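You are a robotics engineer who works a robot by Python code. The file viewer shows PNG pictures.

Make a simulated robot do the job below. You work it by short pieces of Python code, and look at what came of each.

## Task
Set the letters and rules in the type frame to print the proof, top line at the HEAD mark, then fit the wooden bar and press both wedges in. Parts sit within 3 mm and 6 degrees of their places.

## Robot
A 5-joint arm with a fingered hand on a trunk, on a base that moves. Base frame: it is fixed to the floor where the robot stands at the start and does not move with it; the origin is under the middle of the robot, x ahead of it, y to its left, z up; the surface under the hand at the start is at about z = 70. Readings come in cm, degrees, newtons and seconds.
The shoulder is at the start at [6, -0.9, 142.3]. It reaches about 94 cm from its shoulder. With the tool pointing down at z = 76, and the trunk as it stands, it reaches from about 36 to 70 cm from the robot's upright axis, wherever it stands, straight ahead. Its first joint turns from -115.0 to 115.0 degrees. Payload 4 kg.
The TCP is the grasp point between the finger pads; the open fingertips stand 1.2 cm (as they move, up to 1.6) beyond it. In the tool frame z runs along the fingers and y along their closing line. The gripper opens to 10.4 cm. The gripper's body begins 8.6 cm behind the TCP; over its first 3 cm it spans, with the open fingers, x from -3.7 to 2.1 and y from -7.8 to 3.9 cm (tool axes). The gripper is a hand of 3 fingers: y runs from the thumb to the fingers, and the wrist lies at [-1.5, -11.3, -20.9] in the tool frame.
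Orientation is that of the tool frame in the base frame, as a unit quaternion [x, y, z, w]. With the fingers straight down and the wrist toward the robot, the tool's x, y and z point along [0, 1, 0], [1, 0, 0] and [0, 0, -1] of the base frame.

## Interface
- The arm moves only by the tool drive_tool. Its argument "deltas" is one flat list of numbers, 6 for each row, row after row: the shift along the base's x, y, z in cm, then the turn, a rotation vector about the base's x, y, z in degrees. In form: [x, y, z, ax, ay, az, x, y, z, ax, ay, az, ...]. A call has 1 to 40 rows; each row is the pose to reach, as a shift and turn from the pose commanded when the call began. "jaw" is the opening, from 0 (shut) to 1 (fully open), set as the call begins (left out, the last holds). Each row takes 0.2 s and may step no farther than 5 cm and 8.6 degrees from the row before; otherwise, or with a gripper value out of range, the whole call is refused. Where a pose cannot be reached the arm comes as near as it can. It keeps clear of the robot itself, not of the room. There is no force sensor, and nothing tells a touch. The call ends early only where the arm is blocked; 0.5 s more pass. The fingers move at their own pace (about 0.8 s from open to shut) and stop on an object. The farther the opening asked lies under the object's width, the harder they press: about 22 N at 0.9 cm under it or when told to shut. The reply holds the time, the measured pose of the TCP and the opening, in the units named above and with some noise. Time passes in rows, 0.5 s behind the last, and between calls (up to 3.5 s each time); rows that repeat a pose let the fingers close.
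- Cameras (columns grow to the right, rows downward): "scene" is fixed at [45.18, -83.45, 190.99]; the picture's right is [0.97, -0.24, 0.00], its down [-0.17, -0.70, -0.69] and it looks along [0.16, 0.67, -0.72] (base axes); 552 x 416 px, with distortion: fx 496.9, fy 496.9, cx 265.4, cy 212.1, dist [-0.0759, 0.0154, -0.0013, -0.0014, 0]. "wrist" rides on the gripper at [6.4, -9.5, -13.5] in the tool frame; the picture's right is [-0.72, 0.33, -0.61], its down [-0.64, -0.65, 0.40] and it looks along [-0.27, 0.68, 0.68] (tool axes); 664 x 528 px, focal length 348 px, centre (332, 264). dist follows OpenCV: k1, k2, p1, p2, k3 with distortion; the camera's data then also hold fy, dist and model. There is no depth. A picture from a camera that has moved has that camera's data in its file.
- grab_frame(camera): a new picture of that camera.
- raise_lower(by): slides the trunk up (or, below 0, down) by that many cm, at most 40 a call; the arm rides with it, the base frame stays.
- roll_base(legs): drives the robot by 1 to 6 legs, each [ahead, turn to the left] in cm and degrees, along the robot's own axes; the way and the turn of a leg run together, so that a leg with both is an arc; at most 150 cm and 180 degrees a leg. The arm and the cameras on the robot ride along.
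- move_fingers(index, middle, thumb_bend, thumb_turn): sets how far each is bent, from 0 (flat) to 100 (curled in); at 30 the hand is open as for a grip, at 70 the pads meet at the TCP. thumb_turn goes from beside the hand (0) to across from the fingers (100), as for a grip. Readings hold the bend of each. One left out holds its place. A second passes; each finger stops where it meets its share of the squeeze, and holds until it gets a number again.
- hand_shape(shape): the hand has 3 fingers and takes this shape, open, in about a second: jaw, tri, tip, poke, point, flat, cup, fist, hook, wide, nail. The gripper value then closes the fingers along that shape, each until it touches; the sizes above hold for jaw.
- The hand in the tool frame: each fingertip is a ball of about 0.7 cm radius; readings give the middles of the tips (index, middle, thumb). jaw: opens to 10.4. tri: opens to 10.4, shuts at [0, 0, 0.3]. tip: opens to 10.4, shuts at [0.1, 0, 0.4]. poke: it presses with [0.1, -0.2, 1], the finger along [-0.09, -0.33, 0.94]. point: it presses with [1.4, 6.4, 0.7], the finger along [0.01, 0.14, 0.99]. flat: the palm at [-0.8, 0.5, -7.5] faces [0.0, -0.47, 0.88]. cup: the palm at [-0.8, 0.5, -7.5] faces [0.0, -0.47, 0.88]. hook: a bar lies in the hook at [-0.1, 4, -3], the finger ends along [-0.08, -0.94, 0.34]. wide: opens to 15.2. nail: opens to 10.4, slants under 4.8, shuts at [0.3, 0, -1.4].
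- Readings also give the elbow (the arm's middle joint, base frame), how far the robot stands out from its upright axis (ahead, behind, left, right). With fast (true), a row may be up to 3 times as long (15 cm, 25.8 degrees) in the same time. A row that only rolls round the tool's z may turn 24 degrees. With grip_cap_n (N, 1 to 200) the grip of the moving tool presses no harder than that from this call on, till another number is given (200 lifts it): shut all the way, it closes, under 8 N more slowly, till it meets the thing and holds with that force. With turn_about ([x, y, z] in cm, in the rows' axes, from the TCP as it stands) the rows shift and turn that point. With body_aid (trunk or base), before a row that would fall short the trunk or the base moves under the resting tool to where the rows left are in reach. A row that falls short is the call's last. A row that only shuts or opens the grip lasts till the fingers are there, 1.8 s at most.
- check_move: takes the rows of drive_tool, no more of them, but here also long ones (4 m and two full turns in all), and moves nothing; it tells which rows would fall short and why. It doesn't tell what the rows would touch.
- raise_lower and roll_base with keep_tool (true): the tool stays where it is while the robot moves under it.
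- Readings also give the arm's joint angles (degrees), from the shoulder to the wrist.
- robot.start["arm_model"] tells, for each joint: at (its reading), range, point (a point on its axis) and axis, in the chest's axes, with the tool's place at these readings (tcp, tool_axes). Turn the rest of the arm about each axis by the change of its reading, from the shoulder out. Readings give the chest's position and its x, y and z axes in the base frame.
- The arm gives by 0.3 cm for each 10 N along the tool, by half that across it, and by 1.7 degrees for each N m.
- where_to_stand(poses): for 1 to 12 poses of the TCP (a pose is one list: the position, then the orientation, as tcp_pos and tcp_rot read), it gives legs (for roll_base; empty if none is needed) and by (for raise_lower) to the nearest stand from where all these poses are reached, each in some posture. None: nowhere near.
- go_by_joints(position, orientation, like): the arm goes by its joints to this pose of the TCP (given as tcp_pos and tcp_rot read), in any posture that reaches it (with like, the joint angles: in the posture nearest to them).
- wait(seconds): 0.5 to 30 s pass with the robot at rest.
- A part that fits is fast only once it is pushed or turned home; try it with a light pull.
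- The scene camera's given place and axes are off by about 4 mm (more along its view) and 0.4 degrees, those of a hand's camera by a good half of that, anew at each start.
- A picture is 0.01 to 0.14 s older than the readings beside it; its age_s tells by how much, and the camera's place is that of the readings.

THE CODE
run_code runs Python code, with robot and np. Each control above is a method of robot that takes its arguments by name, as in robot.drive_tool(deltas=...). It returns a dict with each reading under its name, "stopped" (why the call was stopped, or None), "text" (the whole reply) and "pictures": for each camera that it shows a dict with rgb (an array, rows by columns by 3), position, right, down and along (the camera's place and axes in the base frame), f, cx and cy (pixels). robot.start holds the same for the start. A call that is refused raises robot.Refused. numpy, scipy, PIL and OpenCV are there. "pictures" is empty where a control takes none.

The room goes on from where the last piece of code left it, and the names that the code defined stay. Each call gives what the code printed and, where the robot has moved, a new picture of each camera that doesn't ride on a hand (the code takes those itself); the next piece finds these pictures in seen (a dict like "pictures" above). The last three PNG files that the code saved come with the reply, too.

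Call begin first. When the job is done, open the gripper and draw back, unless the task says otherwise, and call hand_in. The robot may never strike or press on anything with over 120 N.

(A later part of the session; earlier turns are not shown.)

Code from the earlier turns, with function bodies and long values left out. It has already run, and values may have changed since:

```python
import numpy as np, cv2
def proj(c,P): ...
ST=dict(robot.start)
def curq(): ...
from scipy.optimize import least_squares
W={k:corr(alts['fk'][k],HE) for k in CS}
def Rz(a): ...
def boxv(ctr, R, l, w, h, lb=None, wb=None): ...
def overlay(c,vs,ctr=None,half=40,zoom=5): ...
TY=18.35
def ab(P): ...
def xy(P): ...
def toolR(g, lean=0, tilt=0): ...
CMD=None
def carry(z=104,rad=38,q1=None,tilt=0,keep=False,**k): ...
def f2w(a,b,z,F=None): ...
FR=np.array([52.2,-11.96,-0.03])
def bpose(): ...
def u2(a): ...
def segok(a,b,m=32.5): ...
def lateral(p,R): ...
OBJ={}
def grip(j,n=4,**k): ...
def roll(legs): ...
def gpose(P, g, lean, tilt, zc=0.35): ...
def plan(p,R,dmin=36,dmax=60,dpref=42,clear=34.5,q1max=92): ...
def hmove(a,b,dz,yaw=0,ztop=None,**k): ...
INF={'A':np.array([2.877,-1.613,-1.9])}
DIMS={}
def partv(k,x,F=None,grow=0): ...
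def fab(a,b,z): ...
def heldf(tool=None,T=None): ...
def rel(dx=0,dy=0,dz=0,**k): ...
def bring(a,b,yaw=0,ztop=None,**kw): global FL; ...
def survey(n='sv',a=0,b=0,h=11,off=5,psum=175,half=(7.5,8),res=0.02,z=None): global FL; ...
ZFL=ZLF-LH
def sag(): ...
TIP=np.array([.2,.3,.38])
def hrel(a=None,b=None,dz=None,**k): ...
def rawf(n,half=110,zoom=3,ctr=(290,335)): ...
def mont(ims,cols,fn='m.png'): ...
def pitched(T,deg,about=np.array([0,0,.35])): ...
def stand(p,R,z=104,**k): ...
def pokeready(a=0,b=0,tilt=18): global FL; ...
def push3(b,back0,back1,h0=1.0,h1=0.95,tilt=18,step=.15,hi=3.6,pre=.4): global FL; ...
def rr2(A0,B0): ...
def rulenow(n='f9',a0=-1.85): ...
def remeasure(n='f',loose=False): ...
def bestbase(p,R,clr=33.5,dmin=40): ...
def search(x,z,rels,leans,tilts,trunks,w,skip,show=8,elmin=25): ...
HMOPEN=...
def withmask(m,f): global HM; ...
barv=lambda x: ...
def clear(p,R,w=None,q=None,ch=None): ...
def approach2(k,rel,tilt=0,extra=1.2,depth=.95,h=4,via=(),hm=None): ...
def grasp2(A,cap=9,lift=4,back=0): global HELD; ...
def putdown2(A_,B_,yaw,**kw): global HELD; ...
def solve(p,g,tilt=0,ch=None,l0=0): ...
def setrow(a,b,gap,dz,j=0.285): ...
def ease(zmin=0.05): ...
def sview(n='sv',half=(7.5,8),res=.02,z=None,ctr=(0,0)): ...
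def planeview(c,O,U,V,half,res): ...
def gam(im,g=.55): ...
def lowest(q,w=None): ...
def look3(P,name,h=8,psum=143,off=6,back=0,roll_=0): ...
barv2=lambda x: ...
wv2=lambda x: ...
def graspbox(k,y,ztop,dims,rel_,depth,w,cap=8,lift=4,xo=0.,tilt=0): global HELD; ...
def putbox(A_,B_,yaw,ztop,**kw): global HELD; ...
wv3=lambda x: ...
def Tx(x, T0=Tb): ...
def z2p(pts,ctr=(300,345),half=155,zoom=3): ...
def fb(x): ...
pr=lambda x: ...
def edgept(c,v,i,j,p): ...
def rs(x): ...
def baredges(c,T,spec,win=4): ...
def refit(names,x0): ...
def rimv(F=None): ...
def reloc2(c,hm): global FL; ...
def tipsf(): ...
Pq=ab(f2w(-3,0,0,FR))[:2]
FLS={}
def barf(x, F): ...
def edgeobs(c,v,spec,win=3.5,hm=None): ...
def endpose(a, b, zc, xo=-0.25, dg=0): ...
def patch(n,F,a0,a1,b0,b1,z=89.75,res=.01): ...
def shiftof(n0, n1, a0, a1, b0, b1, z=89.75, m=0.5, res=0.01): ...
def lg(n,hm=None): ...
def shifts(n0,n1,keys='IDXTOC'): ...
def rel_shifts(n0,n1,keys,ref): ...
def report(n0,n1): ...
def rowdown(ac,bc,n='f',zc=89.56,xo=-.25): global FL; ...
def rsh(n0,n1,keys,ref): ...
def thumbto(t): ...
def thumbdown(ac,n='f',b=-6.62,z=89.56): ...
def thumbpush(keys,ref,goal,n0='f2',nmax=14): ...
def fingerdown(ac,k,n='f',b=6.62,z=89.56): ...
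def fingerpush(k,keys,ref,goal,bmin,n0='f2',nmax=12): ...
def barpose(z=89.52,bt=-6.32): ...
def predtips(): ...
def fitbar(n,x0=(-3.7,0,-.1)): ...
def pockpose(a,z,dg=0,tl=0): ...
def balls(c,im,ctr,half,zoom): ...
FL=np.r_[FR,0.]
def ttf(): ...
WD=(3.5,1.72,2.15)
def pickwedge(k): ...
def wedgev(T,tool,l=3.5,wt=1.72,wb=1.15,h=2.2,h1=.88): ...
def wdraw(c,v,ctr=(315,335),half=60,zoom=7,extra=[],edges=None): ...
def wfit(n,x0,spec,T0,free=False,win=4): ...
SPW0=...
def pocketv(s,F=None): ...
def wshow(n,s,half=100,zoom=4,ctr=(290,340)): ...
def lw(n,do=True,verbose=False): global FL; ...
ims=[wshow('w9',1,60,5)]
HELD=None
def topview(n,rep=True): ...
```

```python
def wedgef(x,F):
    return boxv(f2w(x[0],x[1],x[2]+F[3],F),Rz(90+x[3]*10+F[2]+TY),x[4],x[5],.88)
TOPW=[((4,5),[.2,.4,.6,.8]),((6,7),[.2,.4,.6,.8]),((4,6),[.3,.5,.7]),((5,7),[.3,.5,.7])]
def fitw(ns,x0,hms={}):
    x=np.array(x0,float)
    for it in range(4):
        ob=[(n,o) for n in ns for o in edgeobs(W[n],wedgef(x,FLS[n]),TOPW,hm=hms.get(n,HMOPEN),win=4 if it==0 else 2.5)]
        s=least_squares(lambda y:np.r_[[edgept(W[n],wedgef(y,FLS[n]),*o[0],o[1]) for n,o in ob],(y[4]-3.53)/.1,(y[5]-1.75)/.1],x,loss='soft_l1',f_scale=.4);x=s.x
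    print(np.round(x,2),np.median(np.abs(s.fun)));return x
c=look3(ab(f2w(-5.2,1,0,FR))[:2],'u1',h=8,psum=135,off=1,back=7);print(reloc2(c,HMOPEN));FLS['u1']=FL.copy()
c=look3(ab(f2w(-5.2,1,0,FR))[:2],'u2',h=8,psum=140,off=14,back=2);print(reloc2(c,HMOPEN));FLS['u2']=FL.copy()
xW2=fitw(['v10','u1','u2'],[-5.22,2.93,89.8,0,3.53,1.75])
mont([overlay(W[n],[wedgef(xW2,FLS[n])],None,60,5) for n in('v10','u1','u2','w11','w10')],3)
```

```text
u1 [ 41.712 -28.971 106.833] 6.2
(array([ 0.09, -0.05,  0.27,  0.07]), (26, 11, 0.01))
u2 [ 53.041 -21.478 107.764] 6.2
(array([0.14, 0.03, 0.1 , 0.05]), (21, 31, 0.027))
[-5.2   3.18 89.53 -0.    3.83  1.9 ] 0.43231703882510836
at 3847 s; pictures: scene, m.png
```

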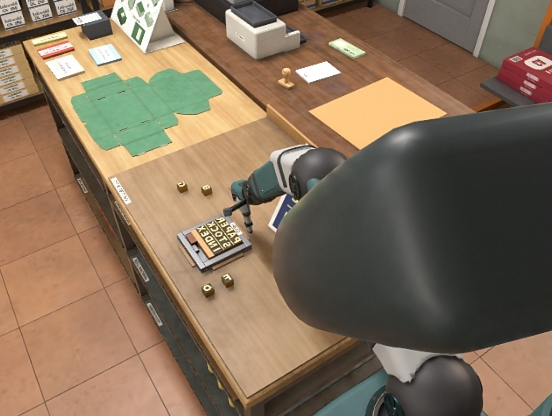

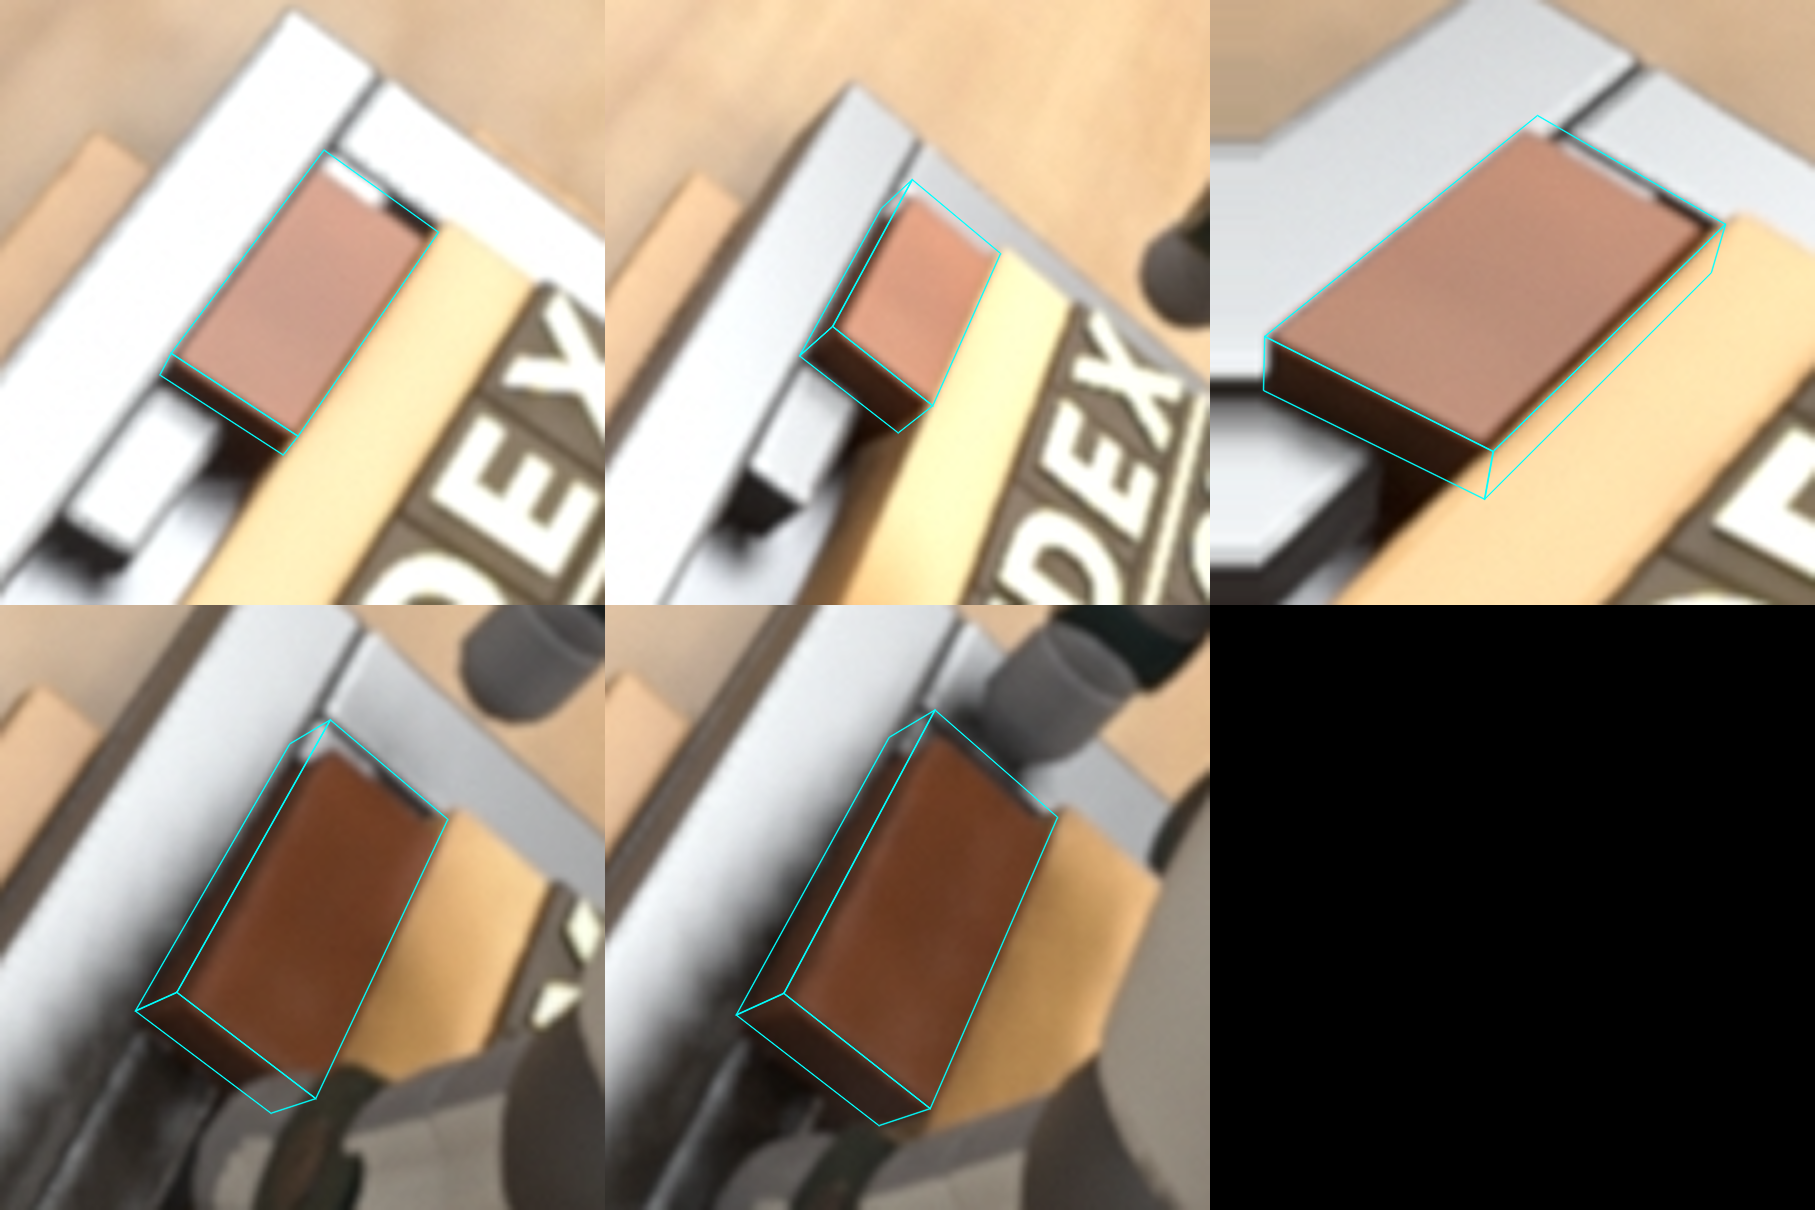

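```python
def tri(obs):
    # obs: list of (view name, pixel); result in frame coordinates
    def rs(x):return np.concatenate([proj(W[n],f2w(x[0],x[1],x[2]+FLS[n][3],FLS[n])[None])[0]-p for n,p in obs])
    s=least_squares(rs,[-5,3,89.6]);return np.round(s.x,2),round(np.abs(s.fun).max(),1)
ct={n:np.round(proj(W[n],wedgef(xW2,FLS[n]).mean(0)[None])[0]) for n in('v10','u1','u2','w11','w10')}
pts=dict(v10=[(322,172),(430,238),(294,435),(174,353)],u1=[(312,198),(387,257),(325,403),(233,328)],u2=[(312,127),(493,230),(274,441),(60,337)],w11=[(333,143),(437,212),None,(190,395)],w10=[(335,130),(440,210),(322,498),(188,398)])
for i in range(4):print(tri([(n,z2p(p[i],ct[n],60,5)) for n,p in pts.items() if p[i]]))
print('bar',tri([(n,z2p(p,ct[n],60,5)) for n,p in dict(v10=(537,287),u1=(465,302),w11=(548,277),w10=(555,272)).items()]),tri([(n,z2p(p,ct[n],60,5)) for n,p in dict(v10=(447,222),u1=(400,247),u2=(530,212),w11=(455,203),w10=(460,200)).items()]))
```

```text
(array([-6.03,  4.65, 89.77]), np.float64(1.3))
(array([-4.36,  5.  , 89.48]), np.float64(1.0))
(array([-4.33,  1.25, 89.6 ]), np.float64(0.6))
(array([-6.07,  1.2 , 89.67]), np.float64(0.8))
bar (array([-2.68,  5.4 , 89.49]), np.float64(1.0)) (array([-4.22,  5.31, 89.54]), np.float64(0.4))
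at 3847 s; pictures: none, as the robot has not moved
```

```python
DIMS['W2']=(1.74,3.5,2.2,89.65);INF['W2']=np.array([-5.2,3.0,0])
x3,im=pickwedge('W1');mont([im],1)
```

```text
{} (np.float64(-0.2520277673255488), np.float64(42.99488554692833)) [  70.632 -100.023  153.452]
0.268311445208907 [ 63.1  54.2 109.8 -20.9   0.4]
[ 63.393 -43.111   9.034] 15.754526069465813
at 3877 s; pictures: scene, m.png
```

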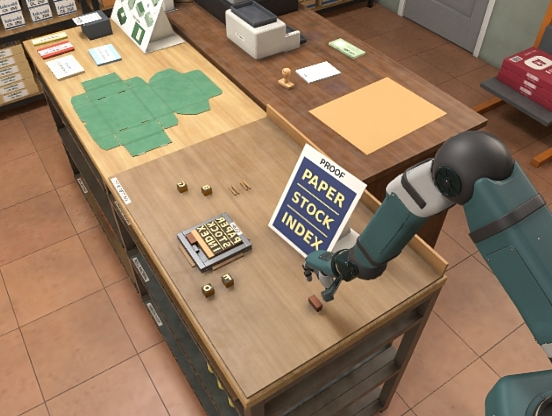

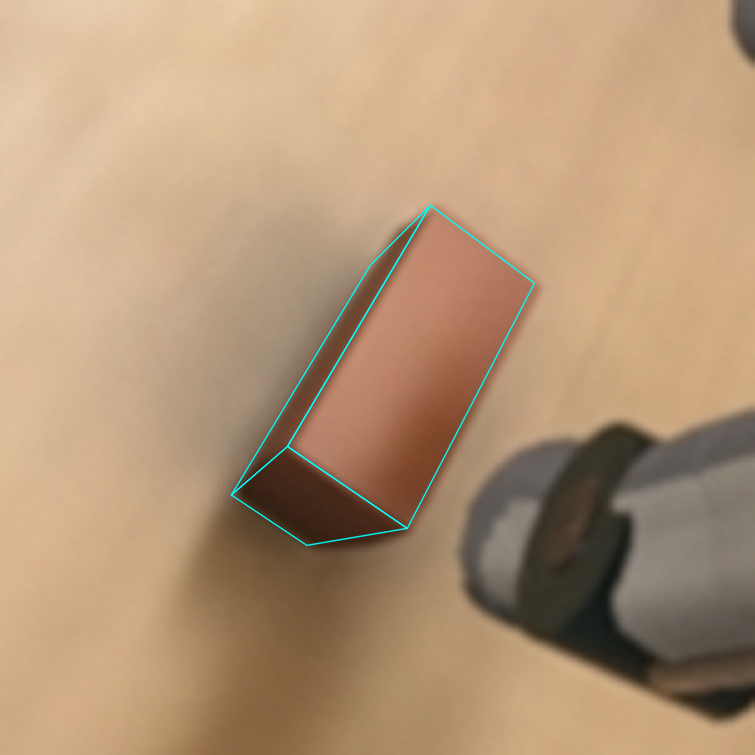

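```python
ims=graspbox('W1',[x3[0]+.05,x3[1]+.03,x3[2]*10],88.97,WD,0,.48,.48,cap=8);Tw0=HELD['T'];print(Tw0[0])
xw=wfit('g0',np.array([-.05,0.03,0,0,0,0,3.5,1.74,1.15]),SPW0,Tw0)
mont([wdraw(W[n],wedgev(Tx(xw[:6],Tw0),W[n]['tool'],*xw[6:9])) for n in('g0','g2')],2)
```

```text
sag [-0.151 -0.047 -0.039]
sag [-0.049 -0.107 -0.005]
lean 0.1 width 3.28 3.28 [[-0.02, 2.29, 0.39], [-0.93, -0.21, -5.93], [-0.04, -2.44, 0.23]]
[ 0.001 -0.    -0.13 ]
[-0.103  0.122 -0.004 -0.044  0.166  0.062  3.501  1.746  1.153] [ 0.5  0.2  0.1 -0.  -0.1  0.2  0.1 -0.1  0.2 -0.3 -0.9 -0.1 -0.3  0.9  0.7  0.2  0.3 -0.  -0.1  0.7 -2. ]
at 3888 s; pictures: scene, m.png
```

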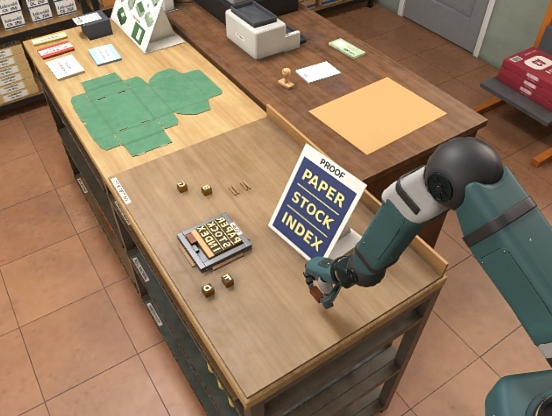

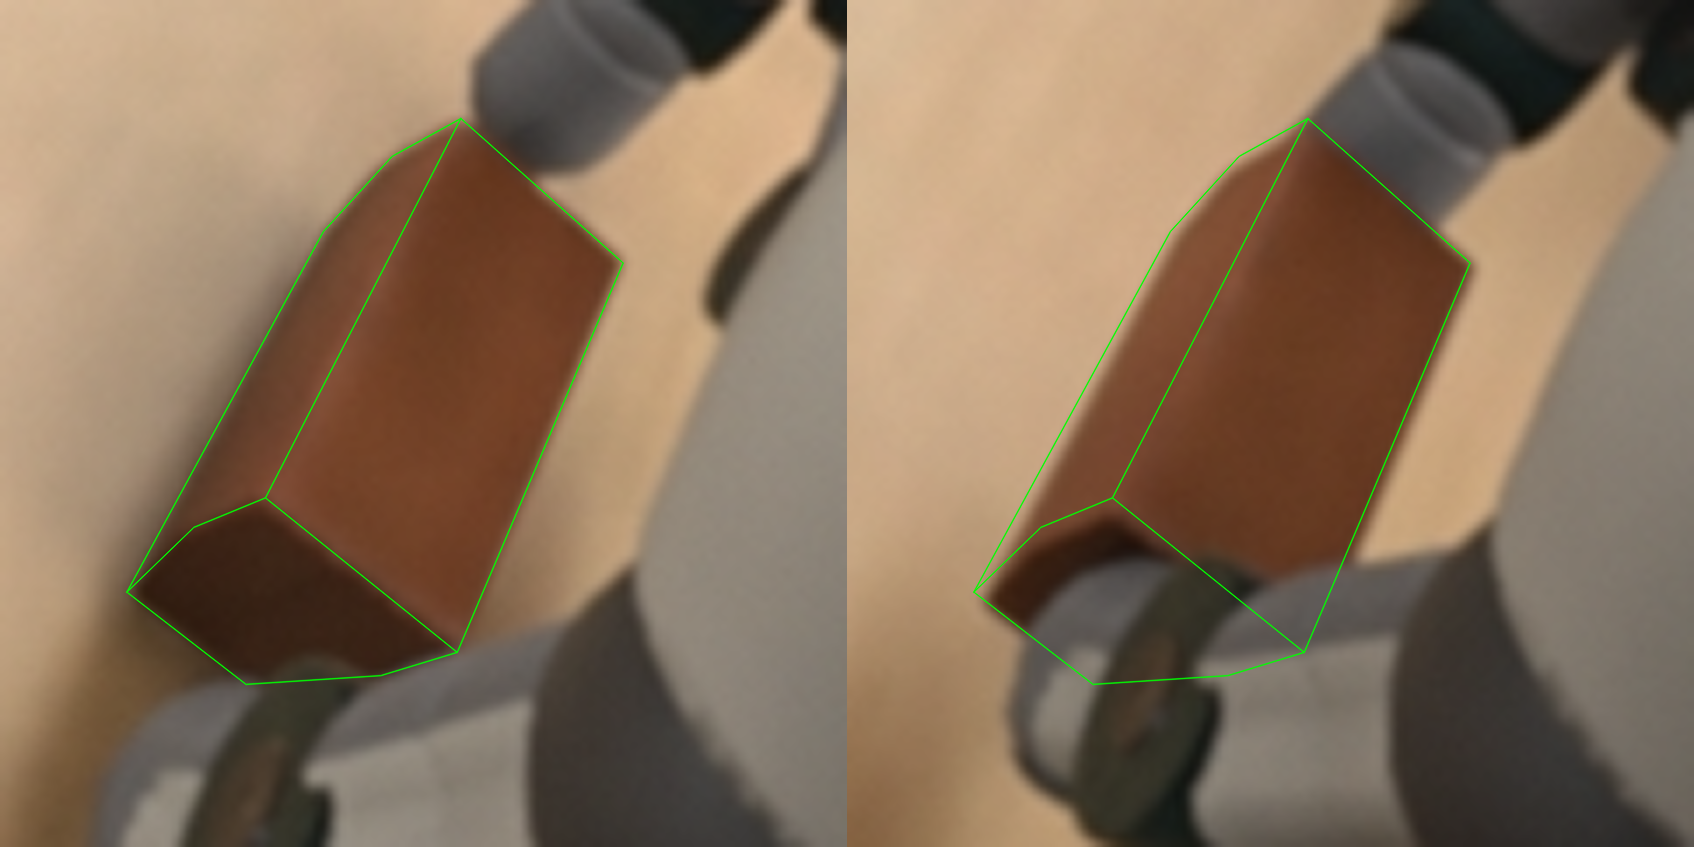

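```python
xw=np.array([-.13,.02,-.04,0,0,.03,3.5,1.74,1.15]);HELD['T']=Tx(xw[:6],Tw0);HELD['dims']=(3.5,1.74,2.2)
rel(dx=-4,dy=-2,dz=5,step=1.2)
bring(-5.25,-3.0,yaw=90,dmax=63);print(bpose(),curq(),ST['fingertips'])
c=lw('w0',verbose=True)
hmove(-5.27,-3.0,2.4,yaw=90,step=.4);c=lw('w1')
hrel(a=-5.27,b=-3.0,dz=1.55,step=.2);c=lw('w2',verbose=True)
mont([rawf('w2',80,5,(290,340)),wshow('w2',-1,80,5)],2)
```

```text
Traceback (most recent call last):
  File "code45", line 10, in goto
    for p in pts[1:]:legto(p,h)
                     ~~~~~^^^^^
  File "code27", line 13, in legto
    if abs(t)>0.4:roll([[0,t]])
                  ~~~~^^^^^^^^^
  File "code35", line 45, in roll
    return _roll(legs)
  File "code30", line 15, in roll
    r=upd(robot.roll_base(legs=legs));freeze();sync()
          ~~~~~~~~~~~~~~~^^^^^^^^^^^
Refused: -186.06 is not a number from -180 to 180
at 3891 s; pictures: scene
```

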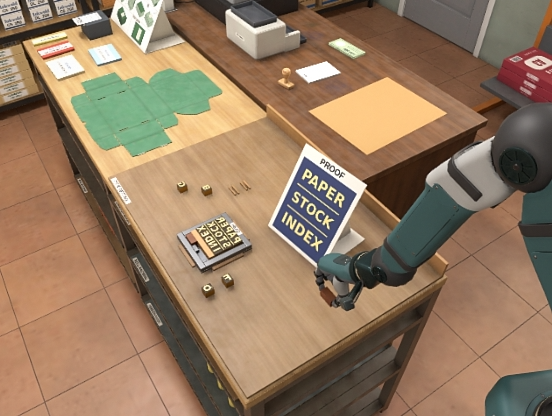

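```python
print(bpose(),curq(),ab(CMD[0]),ST['fingertips'])
R_=toolR(90,0,0);p=xy(np.r_[ab(f2w(-5.25,-3,0,FR))[:2],89.6]);print(plan(p,R_,dmax=63),lateral(p,R_))
```

```text
[  70.735 -100.096  153.452] [ 58.9  34.1 130.1 -21.6   5.2] [ 59.799 -50.721 103.996] [[-0.02, 2.29, 0.39], [-0.93, -0.21, -5.93], [-0.04, -2.44, 0.23]]
(np.float64(12.75461168272538), array([ 53.376, -89.245]), np.float64(145.0), np.float64(59.5)) (np.float64(-16.90618114956178), np.float64(71.1113395770566))
at 3891 s; pictures: none, as the robot has not moved
```

```python
T=np.array([53.4,-89.3]);b=bpose();v=T-b[:2];a=np.degrees(np.arctan2(v[1],v[0]));print(a,segok(b[:2],T))
roll([[0,a-b[2]]]);b=bpose();roll([[(T-b[:2])@u2(b[2]),0]]);roll([[0,145-bpose()[2]]]);print(bpose(),lateral(p,R_))
assert abs(lateral(p,R_)[0])<2.5
bring(-5.25,-3.0,yaw=90,dmax=63);print(bpose(),curq(),ST['fingertips'])
c=lw('w0',verbose=True)
hmove(-5.27,-3.0,2.4,yaw=90,step=.4);c=lw('w1')
hrel(a=-5.27,b=-3.0,dz=1.6,step=.2);c=lw('w2',verbose=True)
mont([rawf('w2',80,5,(290,340)),wshow('w2',-1,80,5)],2)
```

```text
148.0851733724072 True
[ 53.851 -89.631 145.062] (np.float64(-0.47051989223768964), np.float64(59.89149033508966))
stand [-0.06 59.88]
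lean 0.2 picked with 0.1
[ 53.808 -89.608 145.062] [54.7 72.8 65.6  4.7  0.2] [[0.0, 2.31, 0.38], [-0.93, -0.21, -5.93], [-0.05, -2.33, 0.26]]
{0: (-0.0, 18), 1: (-0.02, 4), 2: (0.0, 16), 6: (-0.06, 4), 7: (0.06, 3), 14: (-0.05, 1), 15: (0.1, 1)}
w0 [ 0.03 -0.08  0.27 -0.01] (25, 22, 0.007) sag [ 0.06  0.   -0.03] held [-5.3  -2.9  93.63 89.76  0.07]
w1 [ 0.04  0.07  0.5  -0.02] (19, 21, 0.004) sag [ 0.03 -0.03  0.02] held [-5.29 -3.13 92.03 89.77  0.15]
{0: (-0.0, 18), 1: (-0.01, 3), 2: (-0.0, 16), 7: (0.1, 1)}
w2 [ 0.09 -0.    0.51  0.07] (19, 19, 0.004) sag [ 0.01 -0.02 -0.03] held [-5.32 -2.93 91.13 89.76  0.16]
at 3905 s; pictures: scene, m.png
```

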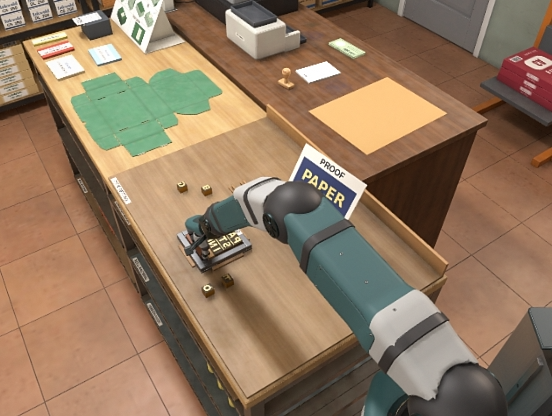

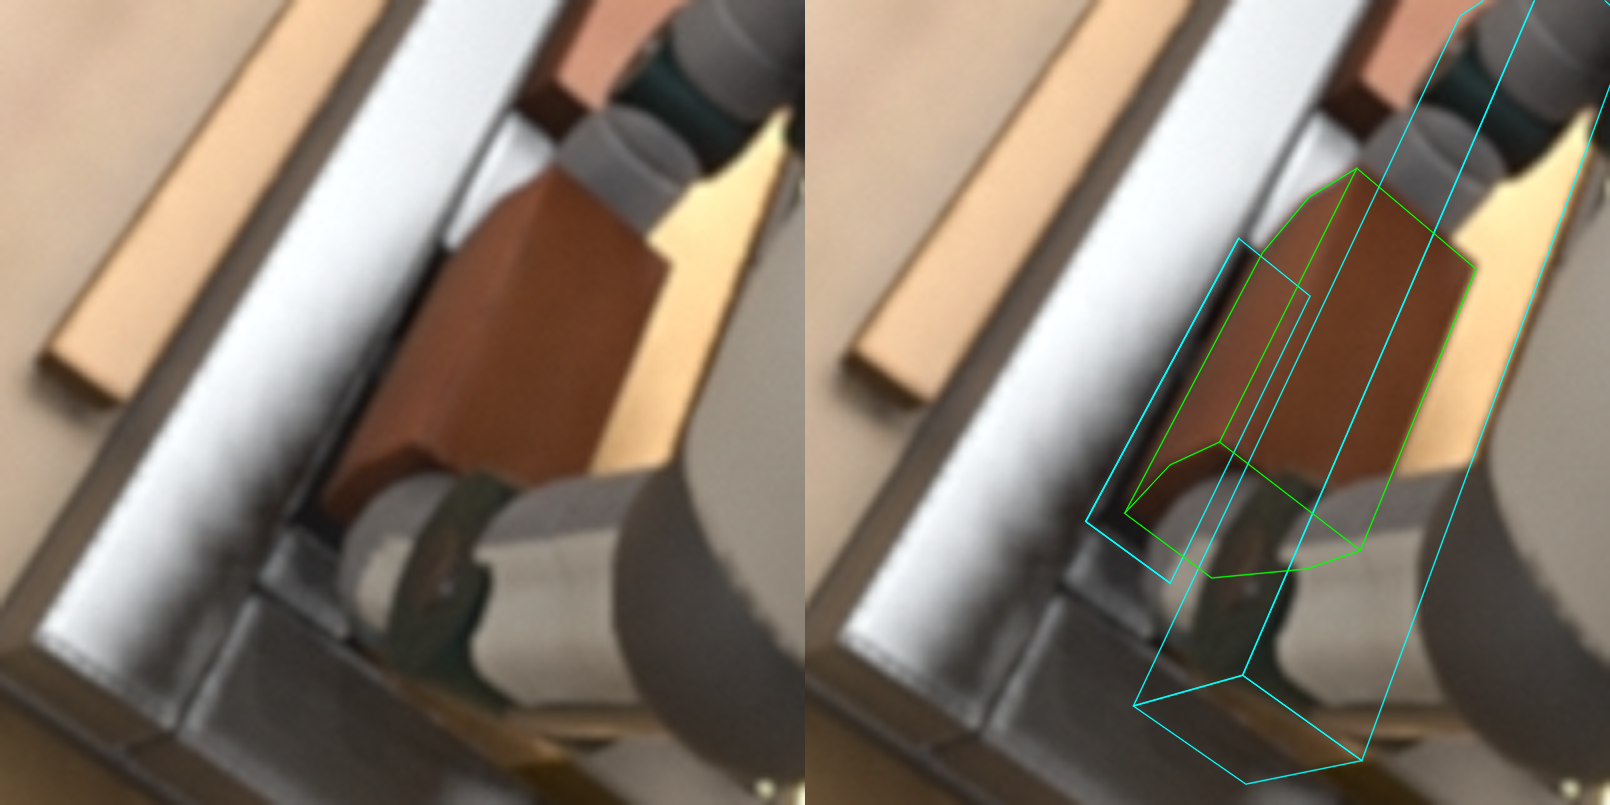

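```python
ims=[]
for i,dz in enumerate((1.35,1.05,.8,.6,.42)):
    x=heldf();hrel(a=x[0]+.7*(-5.28-x[0]),b=x[1]+.7*(-3.02-x[1]),dz=dz,step=.07);c=lw(f'w{3+i}');ims.append(wshow(f'w{3+i}',-1,60,5))
    if sag()[2]>.2:break
print(ST['fingertips']);mont(ims,3)
```

```text
w3 [0.06 0.02 0.5  0.22] (26, 20, 0.006) sag [-0.02 -0.07 -0.12] held [-5.27 -3.01 90.81 89.76  0.17]
w4 [0.07 0.04 0.52 0.01] (19, 20, 0.005) sag [-0.01 -0.06  0.02] held [-5.28 -3.03 90.88 89.75  0.17]
w5 [0.09 0.04 0.51 0.  ] (19, 19, 0.005) sag [-0.01 -0.06 -0.04] held [-5.3  -3.03 90.43 89.76  0.17]
w6 [ 0.06 -0.01  0.51  0.05] (19, 19, 0.004) sag [-0.03 -0.05 -0.  ] held [-5.26 -2.97 90.17 89.76  0.18]
w7 [ 0.05 -0.06  0.52  0.01] (19, 19, 0.005) sag [-0.01  0.07  0.13] held [-5.26 -2.95 90.09 89.74  0.17]
[[-0.05, 2.31, 0.42], [-0.93, -0.21, -5.93], [-0.04, -2.34, 0.34]]
at 3912 s; pictures: scene, m.png
```

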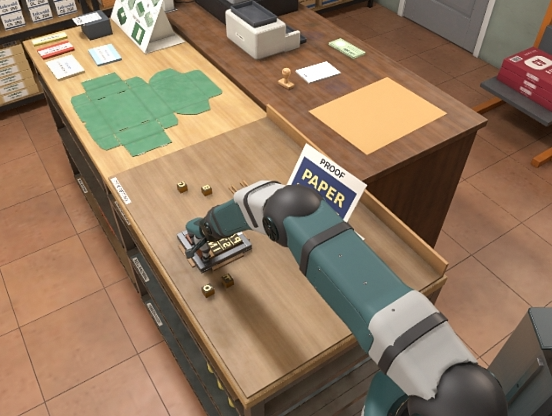

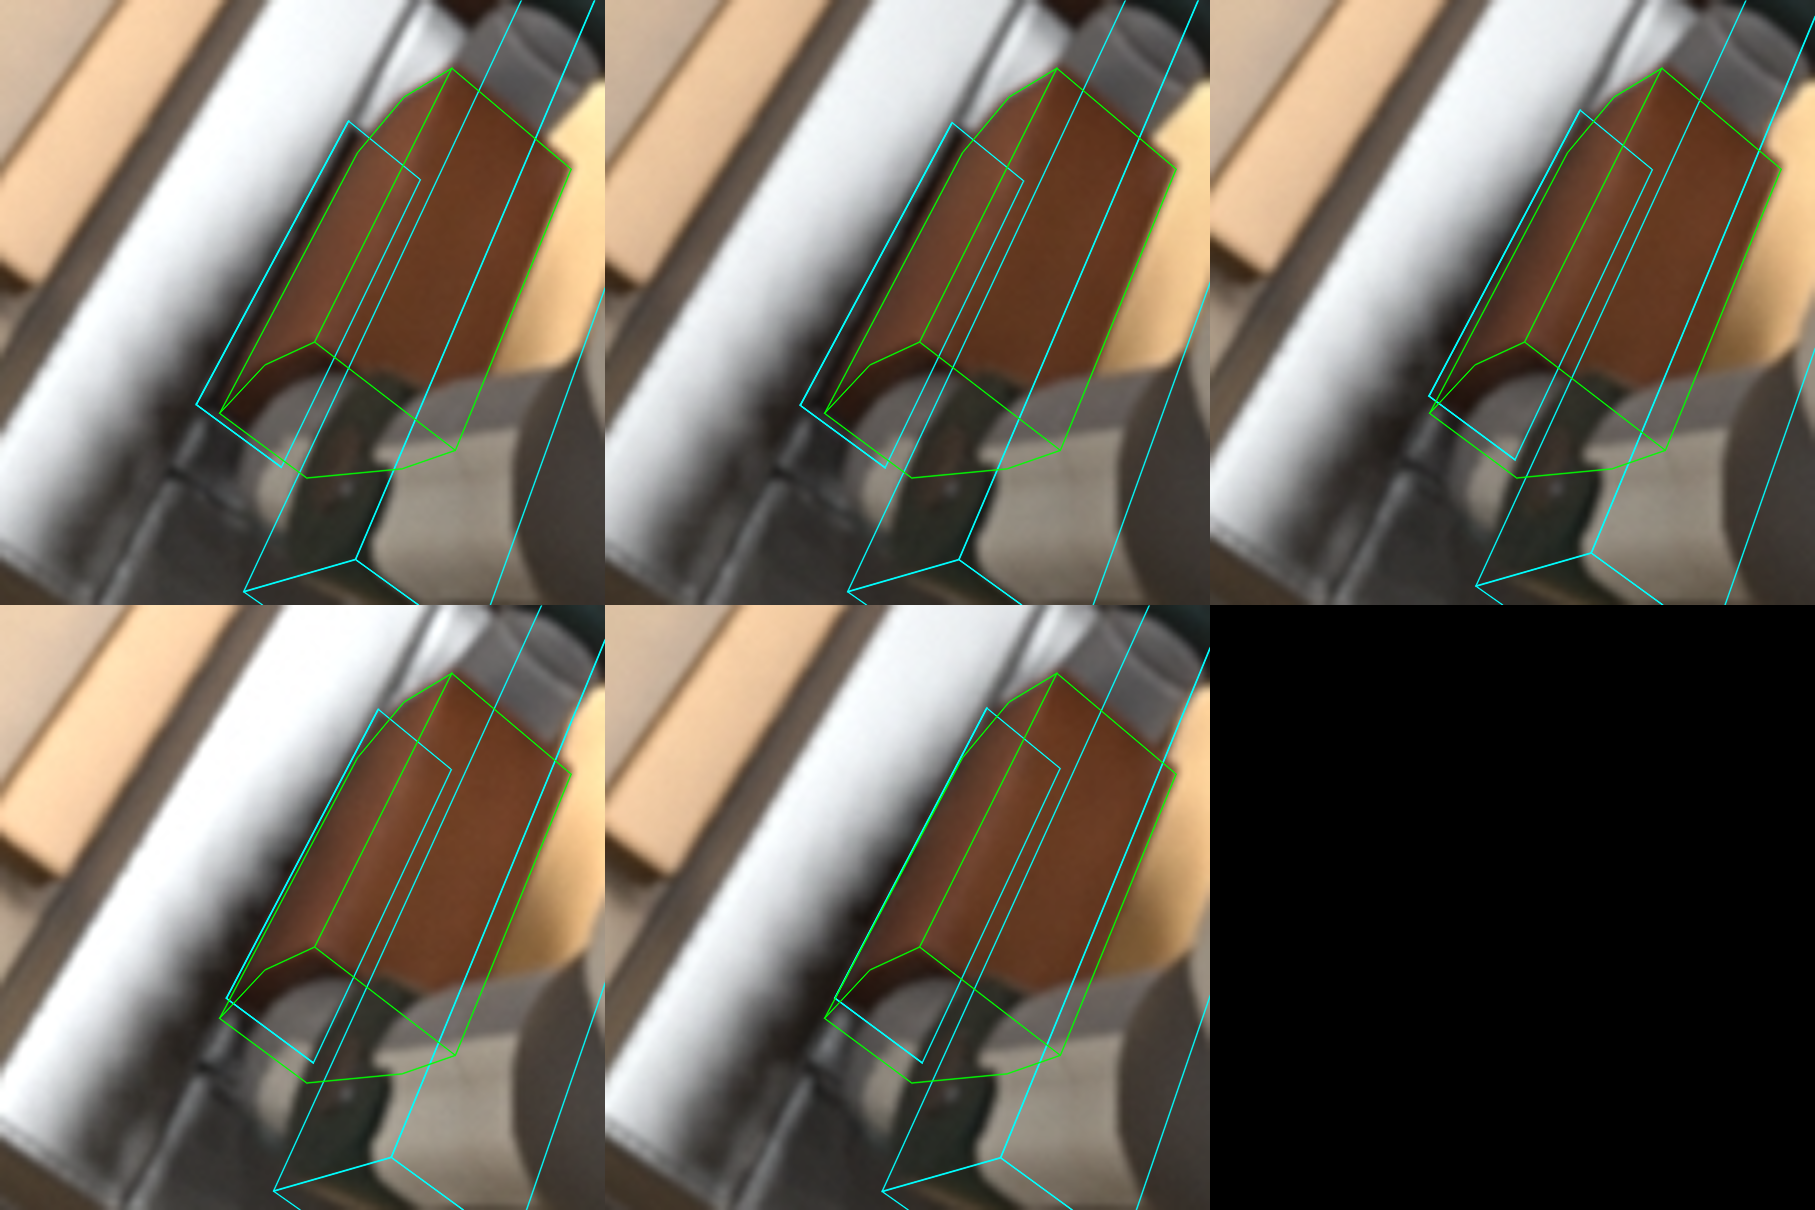

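```python
grip(.42,n=6);c=lw('w10');ims=[wshow('w10',-1,60,5)];HELD=None;OBJ.pop('W1',None)
DIMS['W1']=(1.74,3.5,2.2,89.65);INF['W1']=np.array([-5.2,-3.0,0])
rel(dz=2,step=.4);c=lw('w11');ims.append(rawf('w11',60,5,(270,340)));mont(ims,2,'m2.png')
rel(dz=5,step=1.5);grip(1,n=3);n='v11'
c=look3(Pq,n,h=10,psum=160,off=7.5,back=3);print(reloc2(c,HMOPEN));FLS[n]=FL.copy();report('v3',n);print(fitbar(n,(-3.5,-.1,0)))
mont([sview(n,half=(7.5,8),res=.0175),rawf(n,150,3,(230,300))],2)
```

```text
w10 [ 0.05 -0.03  0.53  0.03] (19, 19, 0.005) sag [-0.01  0.04  0.03] held [-5.27 -2.98 90.06 89.74  0.17]
w11 [ 0.15  0.11  0.5  -0.04] (19, 21, 0.004) sag [-0.13 -0.13  0.03] held None
v11 [ 50.055 -19.211 112.435] 7.3
(array([ 0.02,  0.  , -0.3 , -0.01]), (29, 37, 0.02))
da
 [[-0.19 -0.18 -0.17 -0.2  -0.23]
 [-0.21 -0.21 -0.22 -0.23 -0.23]
 [-0.2  -0.21 -0.21 -0.22 -0.23]] 
db
 [[ 0.06  0.07  0.07  0.13  0.14]
 [ 0.05  0.06  0.07  0.08  0.09]
 [-0.    0.03  0.03  0.03  0.04]]
rules [[-0.19, 0.02, 0.89], [-0.21, -0.01, 0.74], [-0.21, -0.05, 0.9], [-0.23, -0.01, 0.86]]
lug [0.01 0.19 0.47] bar [0.13 0.02 0.85] [ 0.3  -0.03  0.7 ]
[-3.495 -0.097 -0.024]
at 3922 s; pictures: scene, m2.png, m.png
```

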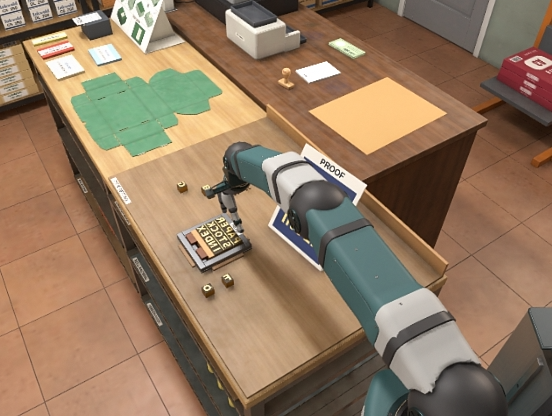

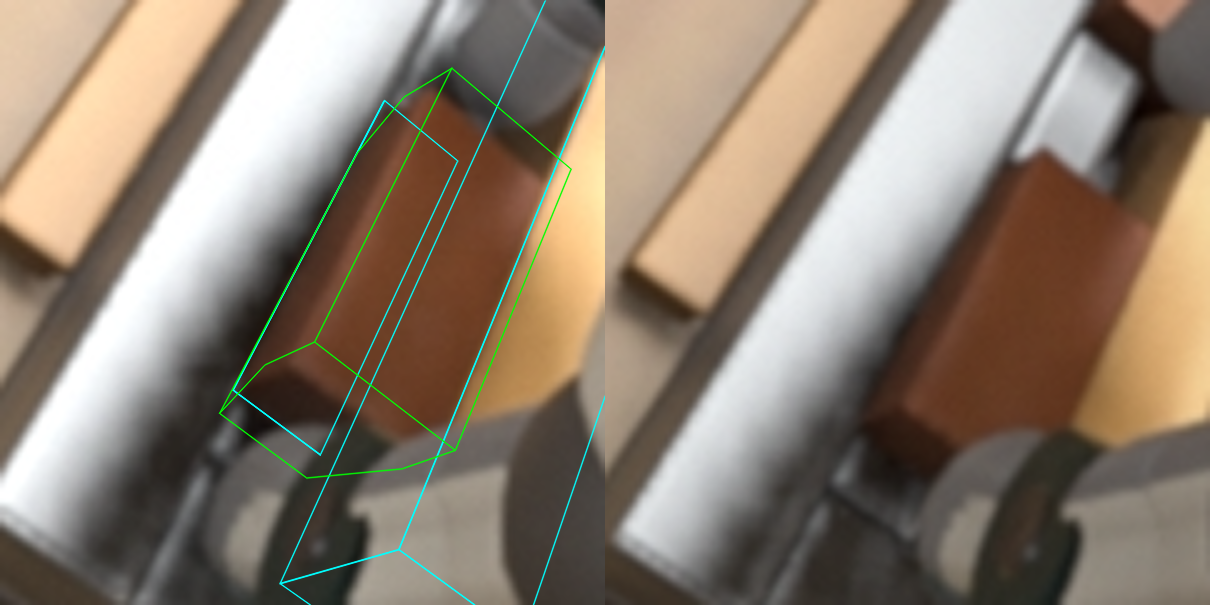

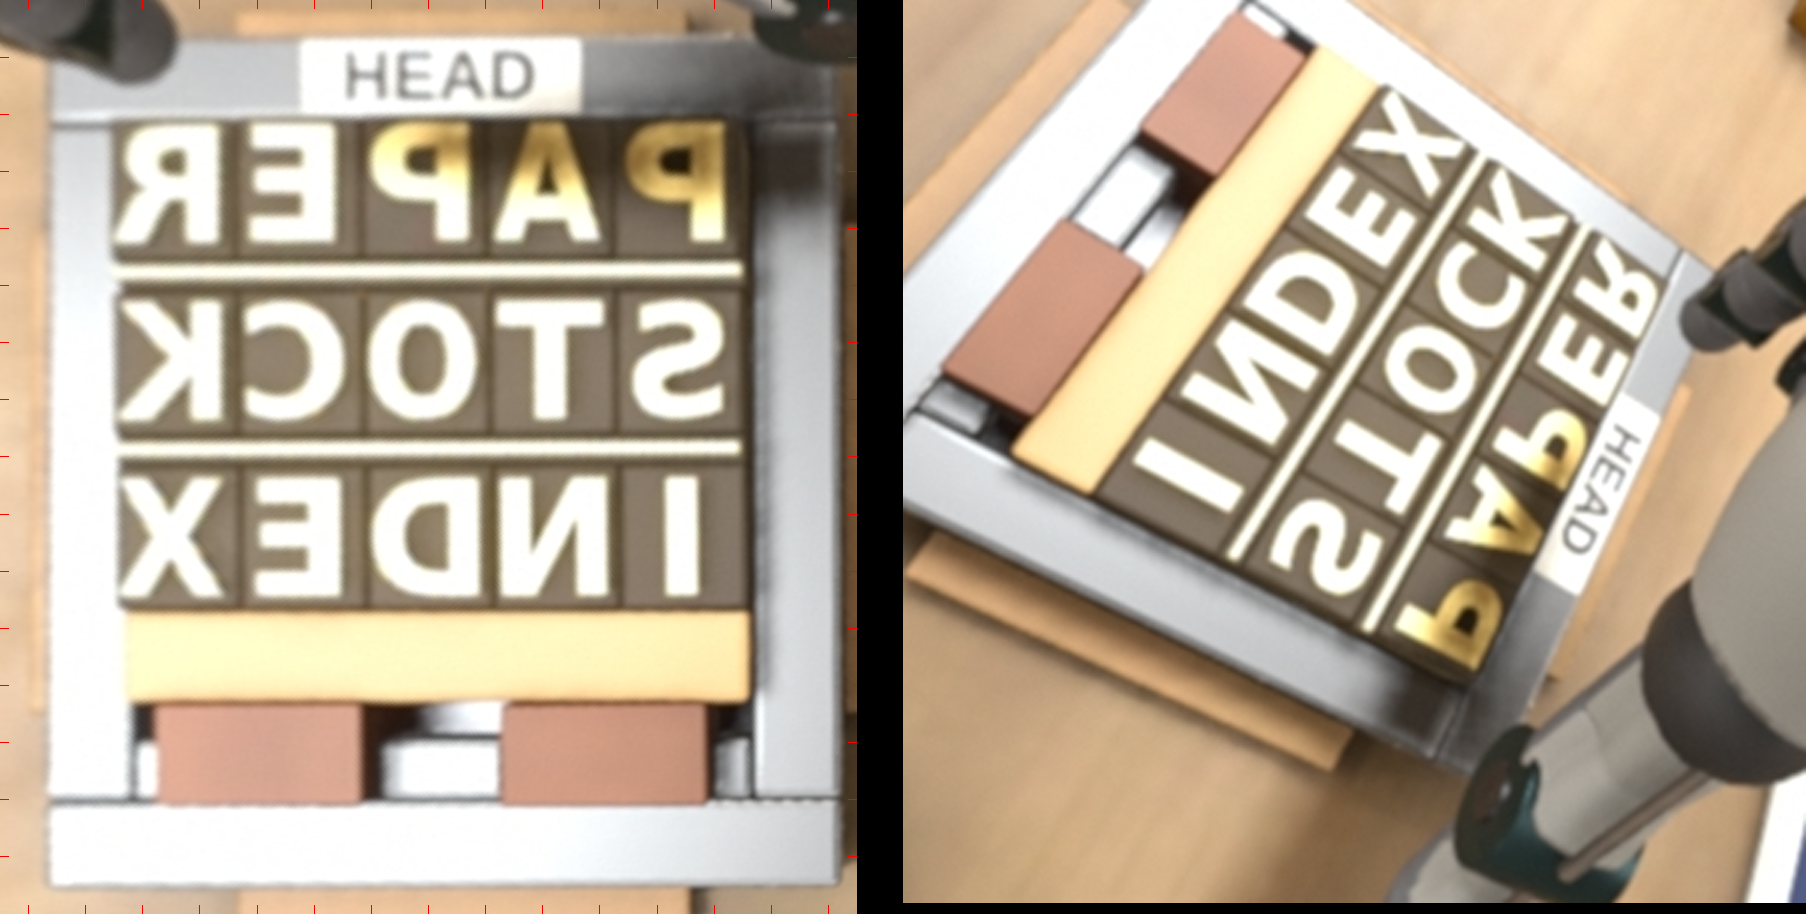

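```python
carry(104,47);p,R_=gpose(fab(-5.2,0,ZFL+2.2),0,0,18);print(plan(p,R_))
print(stand(p,R_),bpose())
im=survey('s1');FLS['s1']=FL.copy();print(ab(W['s1']['position']));mont([im,rawf('s1',130,3,(250,300))],2)
```

```text
(np.float64(8.434798476892661), array([-12.341, -19.443]), np.float64(90.0), np.float64(42.0))
(np.float64(-0.4648349591805168), np.float64(41.13980634556861)) [-11.481 -19.908  89.998]
frame [ 0.001 -0.076 -0.166  0.124] (33, 30, 0.017)
[ 51.97  -10.884 114.206]
at 3957 s; pictures: scene, m.png
```

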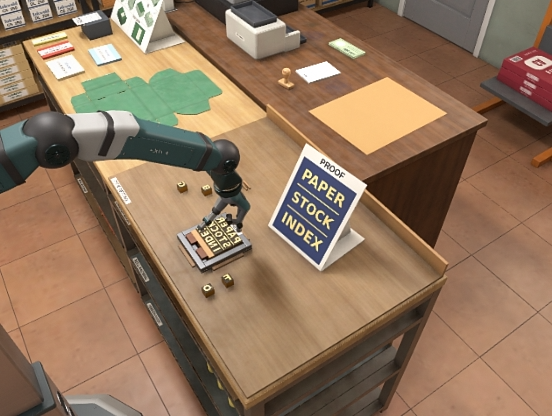

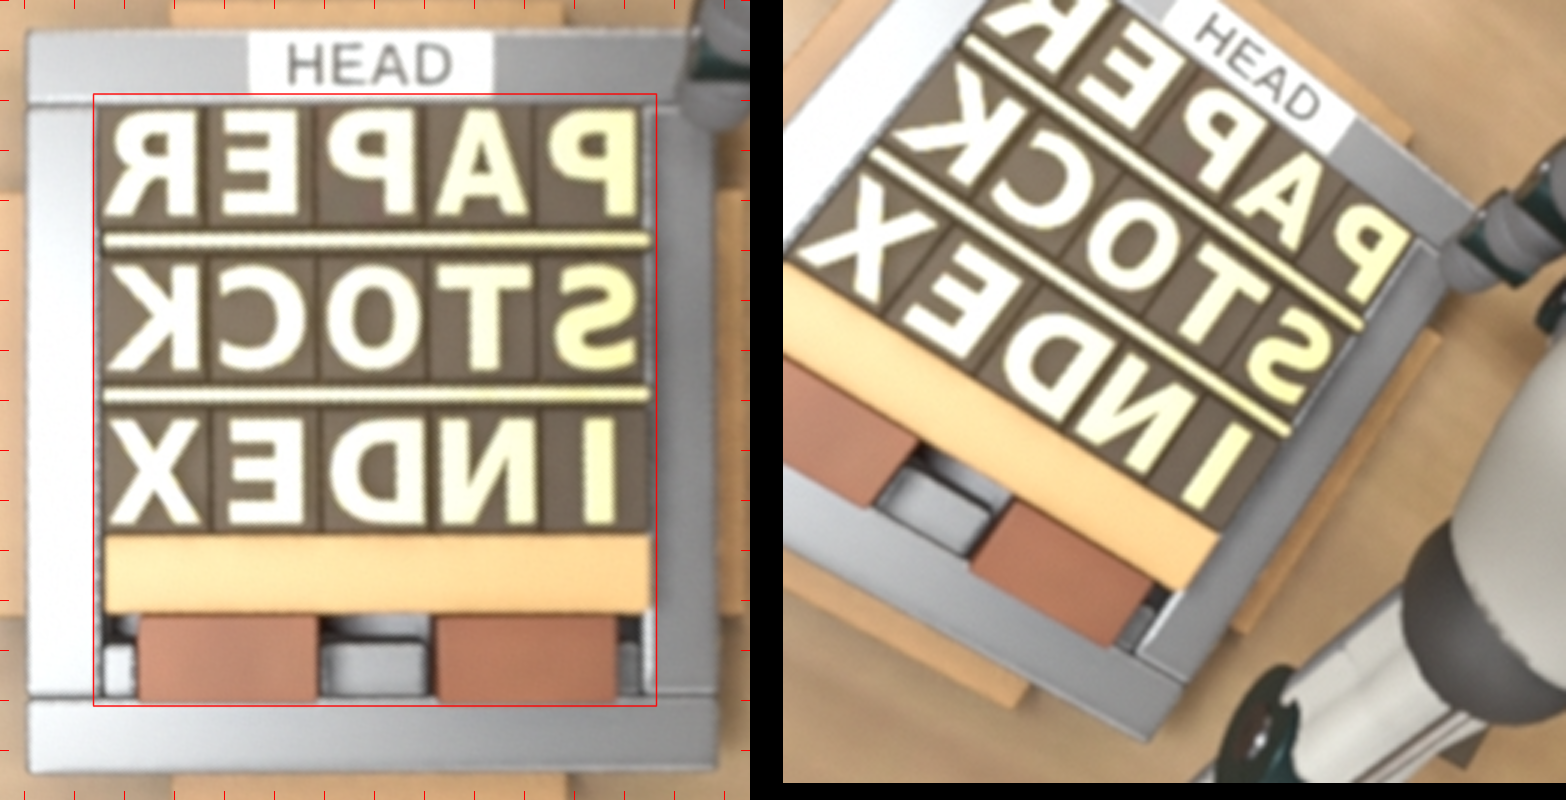

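```python
grip(1,n=3)
def lowview(n):
    c=look3(ab(f2w(-5.2,0,0,FR))[:2],n,h=7.5,psum=125,off=7,back=6);print(reloc2(c,HMOPEN));FLS[n]=FL.copy();return c
c=lowview('l0');im0=overlay(c,[partv(k,INF[k]) for k in('W1','W2')],proj(c,f2w(-5.2,0,89.2,FL)[None])[0],110,4)
pokeready(-5.2,3.0);print(ST['fingertips'],TIP)
c=W['pk'];mont([im0,balls(c,overlay(c,[partv(k,INF[k]) for k in('W1','W2')],(300,345),110,4),(300,345),110,4)],2)
```

```text
Traceback (most recent call last):
  File "code273", line 5, in <module>
    c=lowview('l0');im0=overlay(c,[partv(k,INF[k]) for k in('W1','W2')],proj(c,f2w(-5.2,0,89.2,FL)[None])[0],110,4)
  File "code273", line 4, in lowview
    c=look3(ab(f2w(-5.2,0,0,FR))[:2],n,h=7.5,psum=125,off=7,back=6);print(reloc2(c,HMOPEN));FLS[n]=FL.copy();return c
  File "code197", line 8, in look3
    q0=curq();lo=min(lowest(q0+(q-q0)*s) for s in np.linspace(0,1,15));assert lo>3.6,('too low',lo)
                                                                              ^^^^^^
AssertionError: ('too low', 2.201227718403814)
at 3958 s; pictures: scene
```

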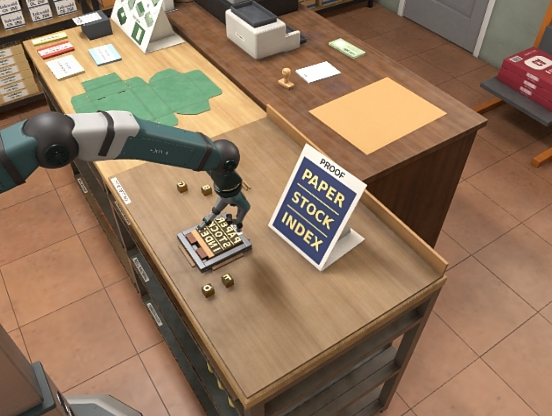

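```python
def lowview(n):
    carry(104,47);c=look3(ab(f2w(-5.2,0,0,FR))[:2],n,h=8,psum=128,off=7,back=5);print(reloc2(c,HMOPEN));FLS[n]=FL.copy();return c
c=lowview('l0');im0=overlay(c,[partv(k,INF[k]) for k in('W1','W2')],proj(c,f2w(-5.2,0,89.2,FL)[None])[0],110,4)
pokeready(-5.2,3.0);print(ST['fingertips'],TIP)
c=W['pk'];mont([im0,balls(c,overlay(c,[partv(k,INF[k]) for k in('W1','W2')],(300,345),110,4),(300,345),110,4)],2)
```

```text
l0 [ 30.494 -11.578 105.378] 5.5
(array([ 0.14,  0.01,  0.32, -0.16]), (8, 38, 0.009))
poke [[0.27, 0.03, 0.27], [-0.85, -0.23, -4.62], [0.63, -0.21, -4.06]] [71.0, 93.0, 100.0, 100.0]
(array([-0.005, -0.067,  0.137, -0.016]), (13, 22, 0.022))
[[0.27, 0.03, 0.27], [-0.85, -0.23, -4.62], [0.63, -0.21, -4.06]] [0.27 0.03 0.27]
at 3977 s; pictures: scene, m.png
```

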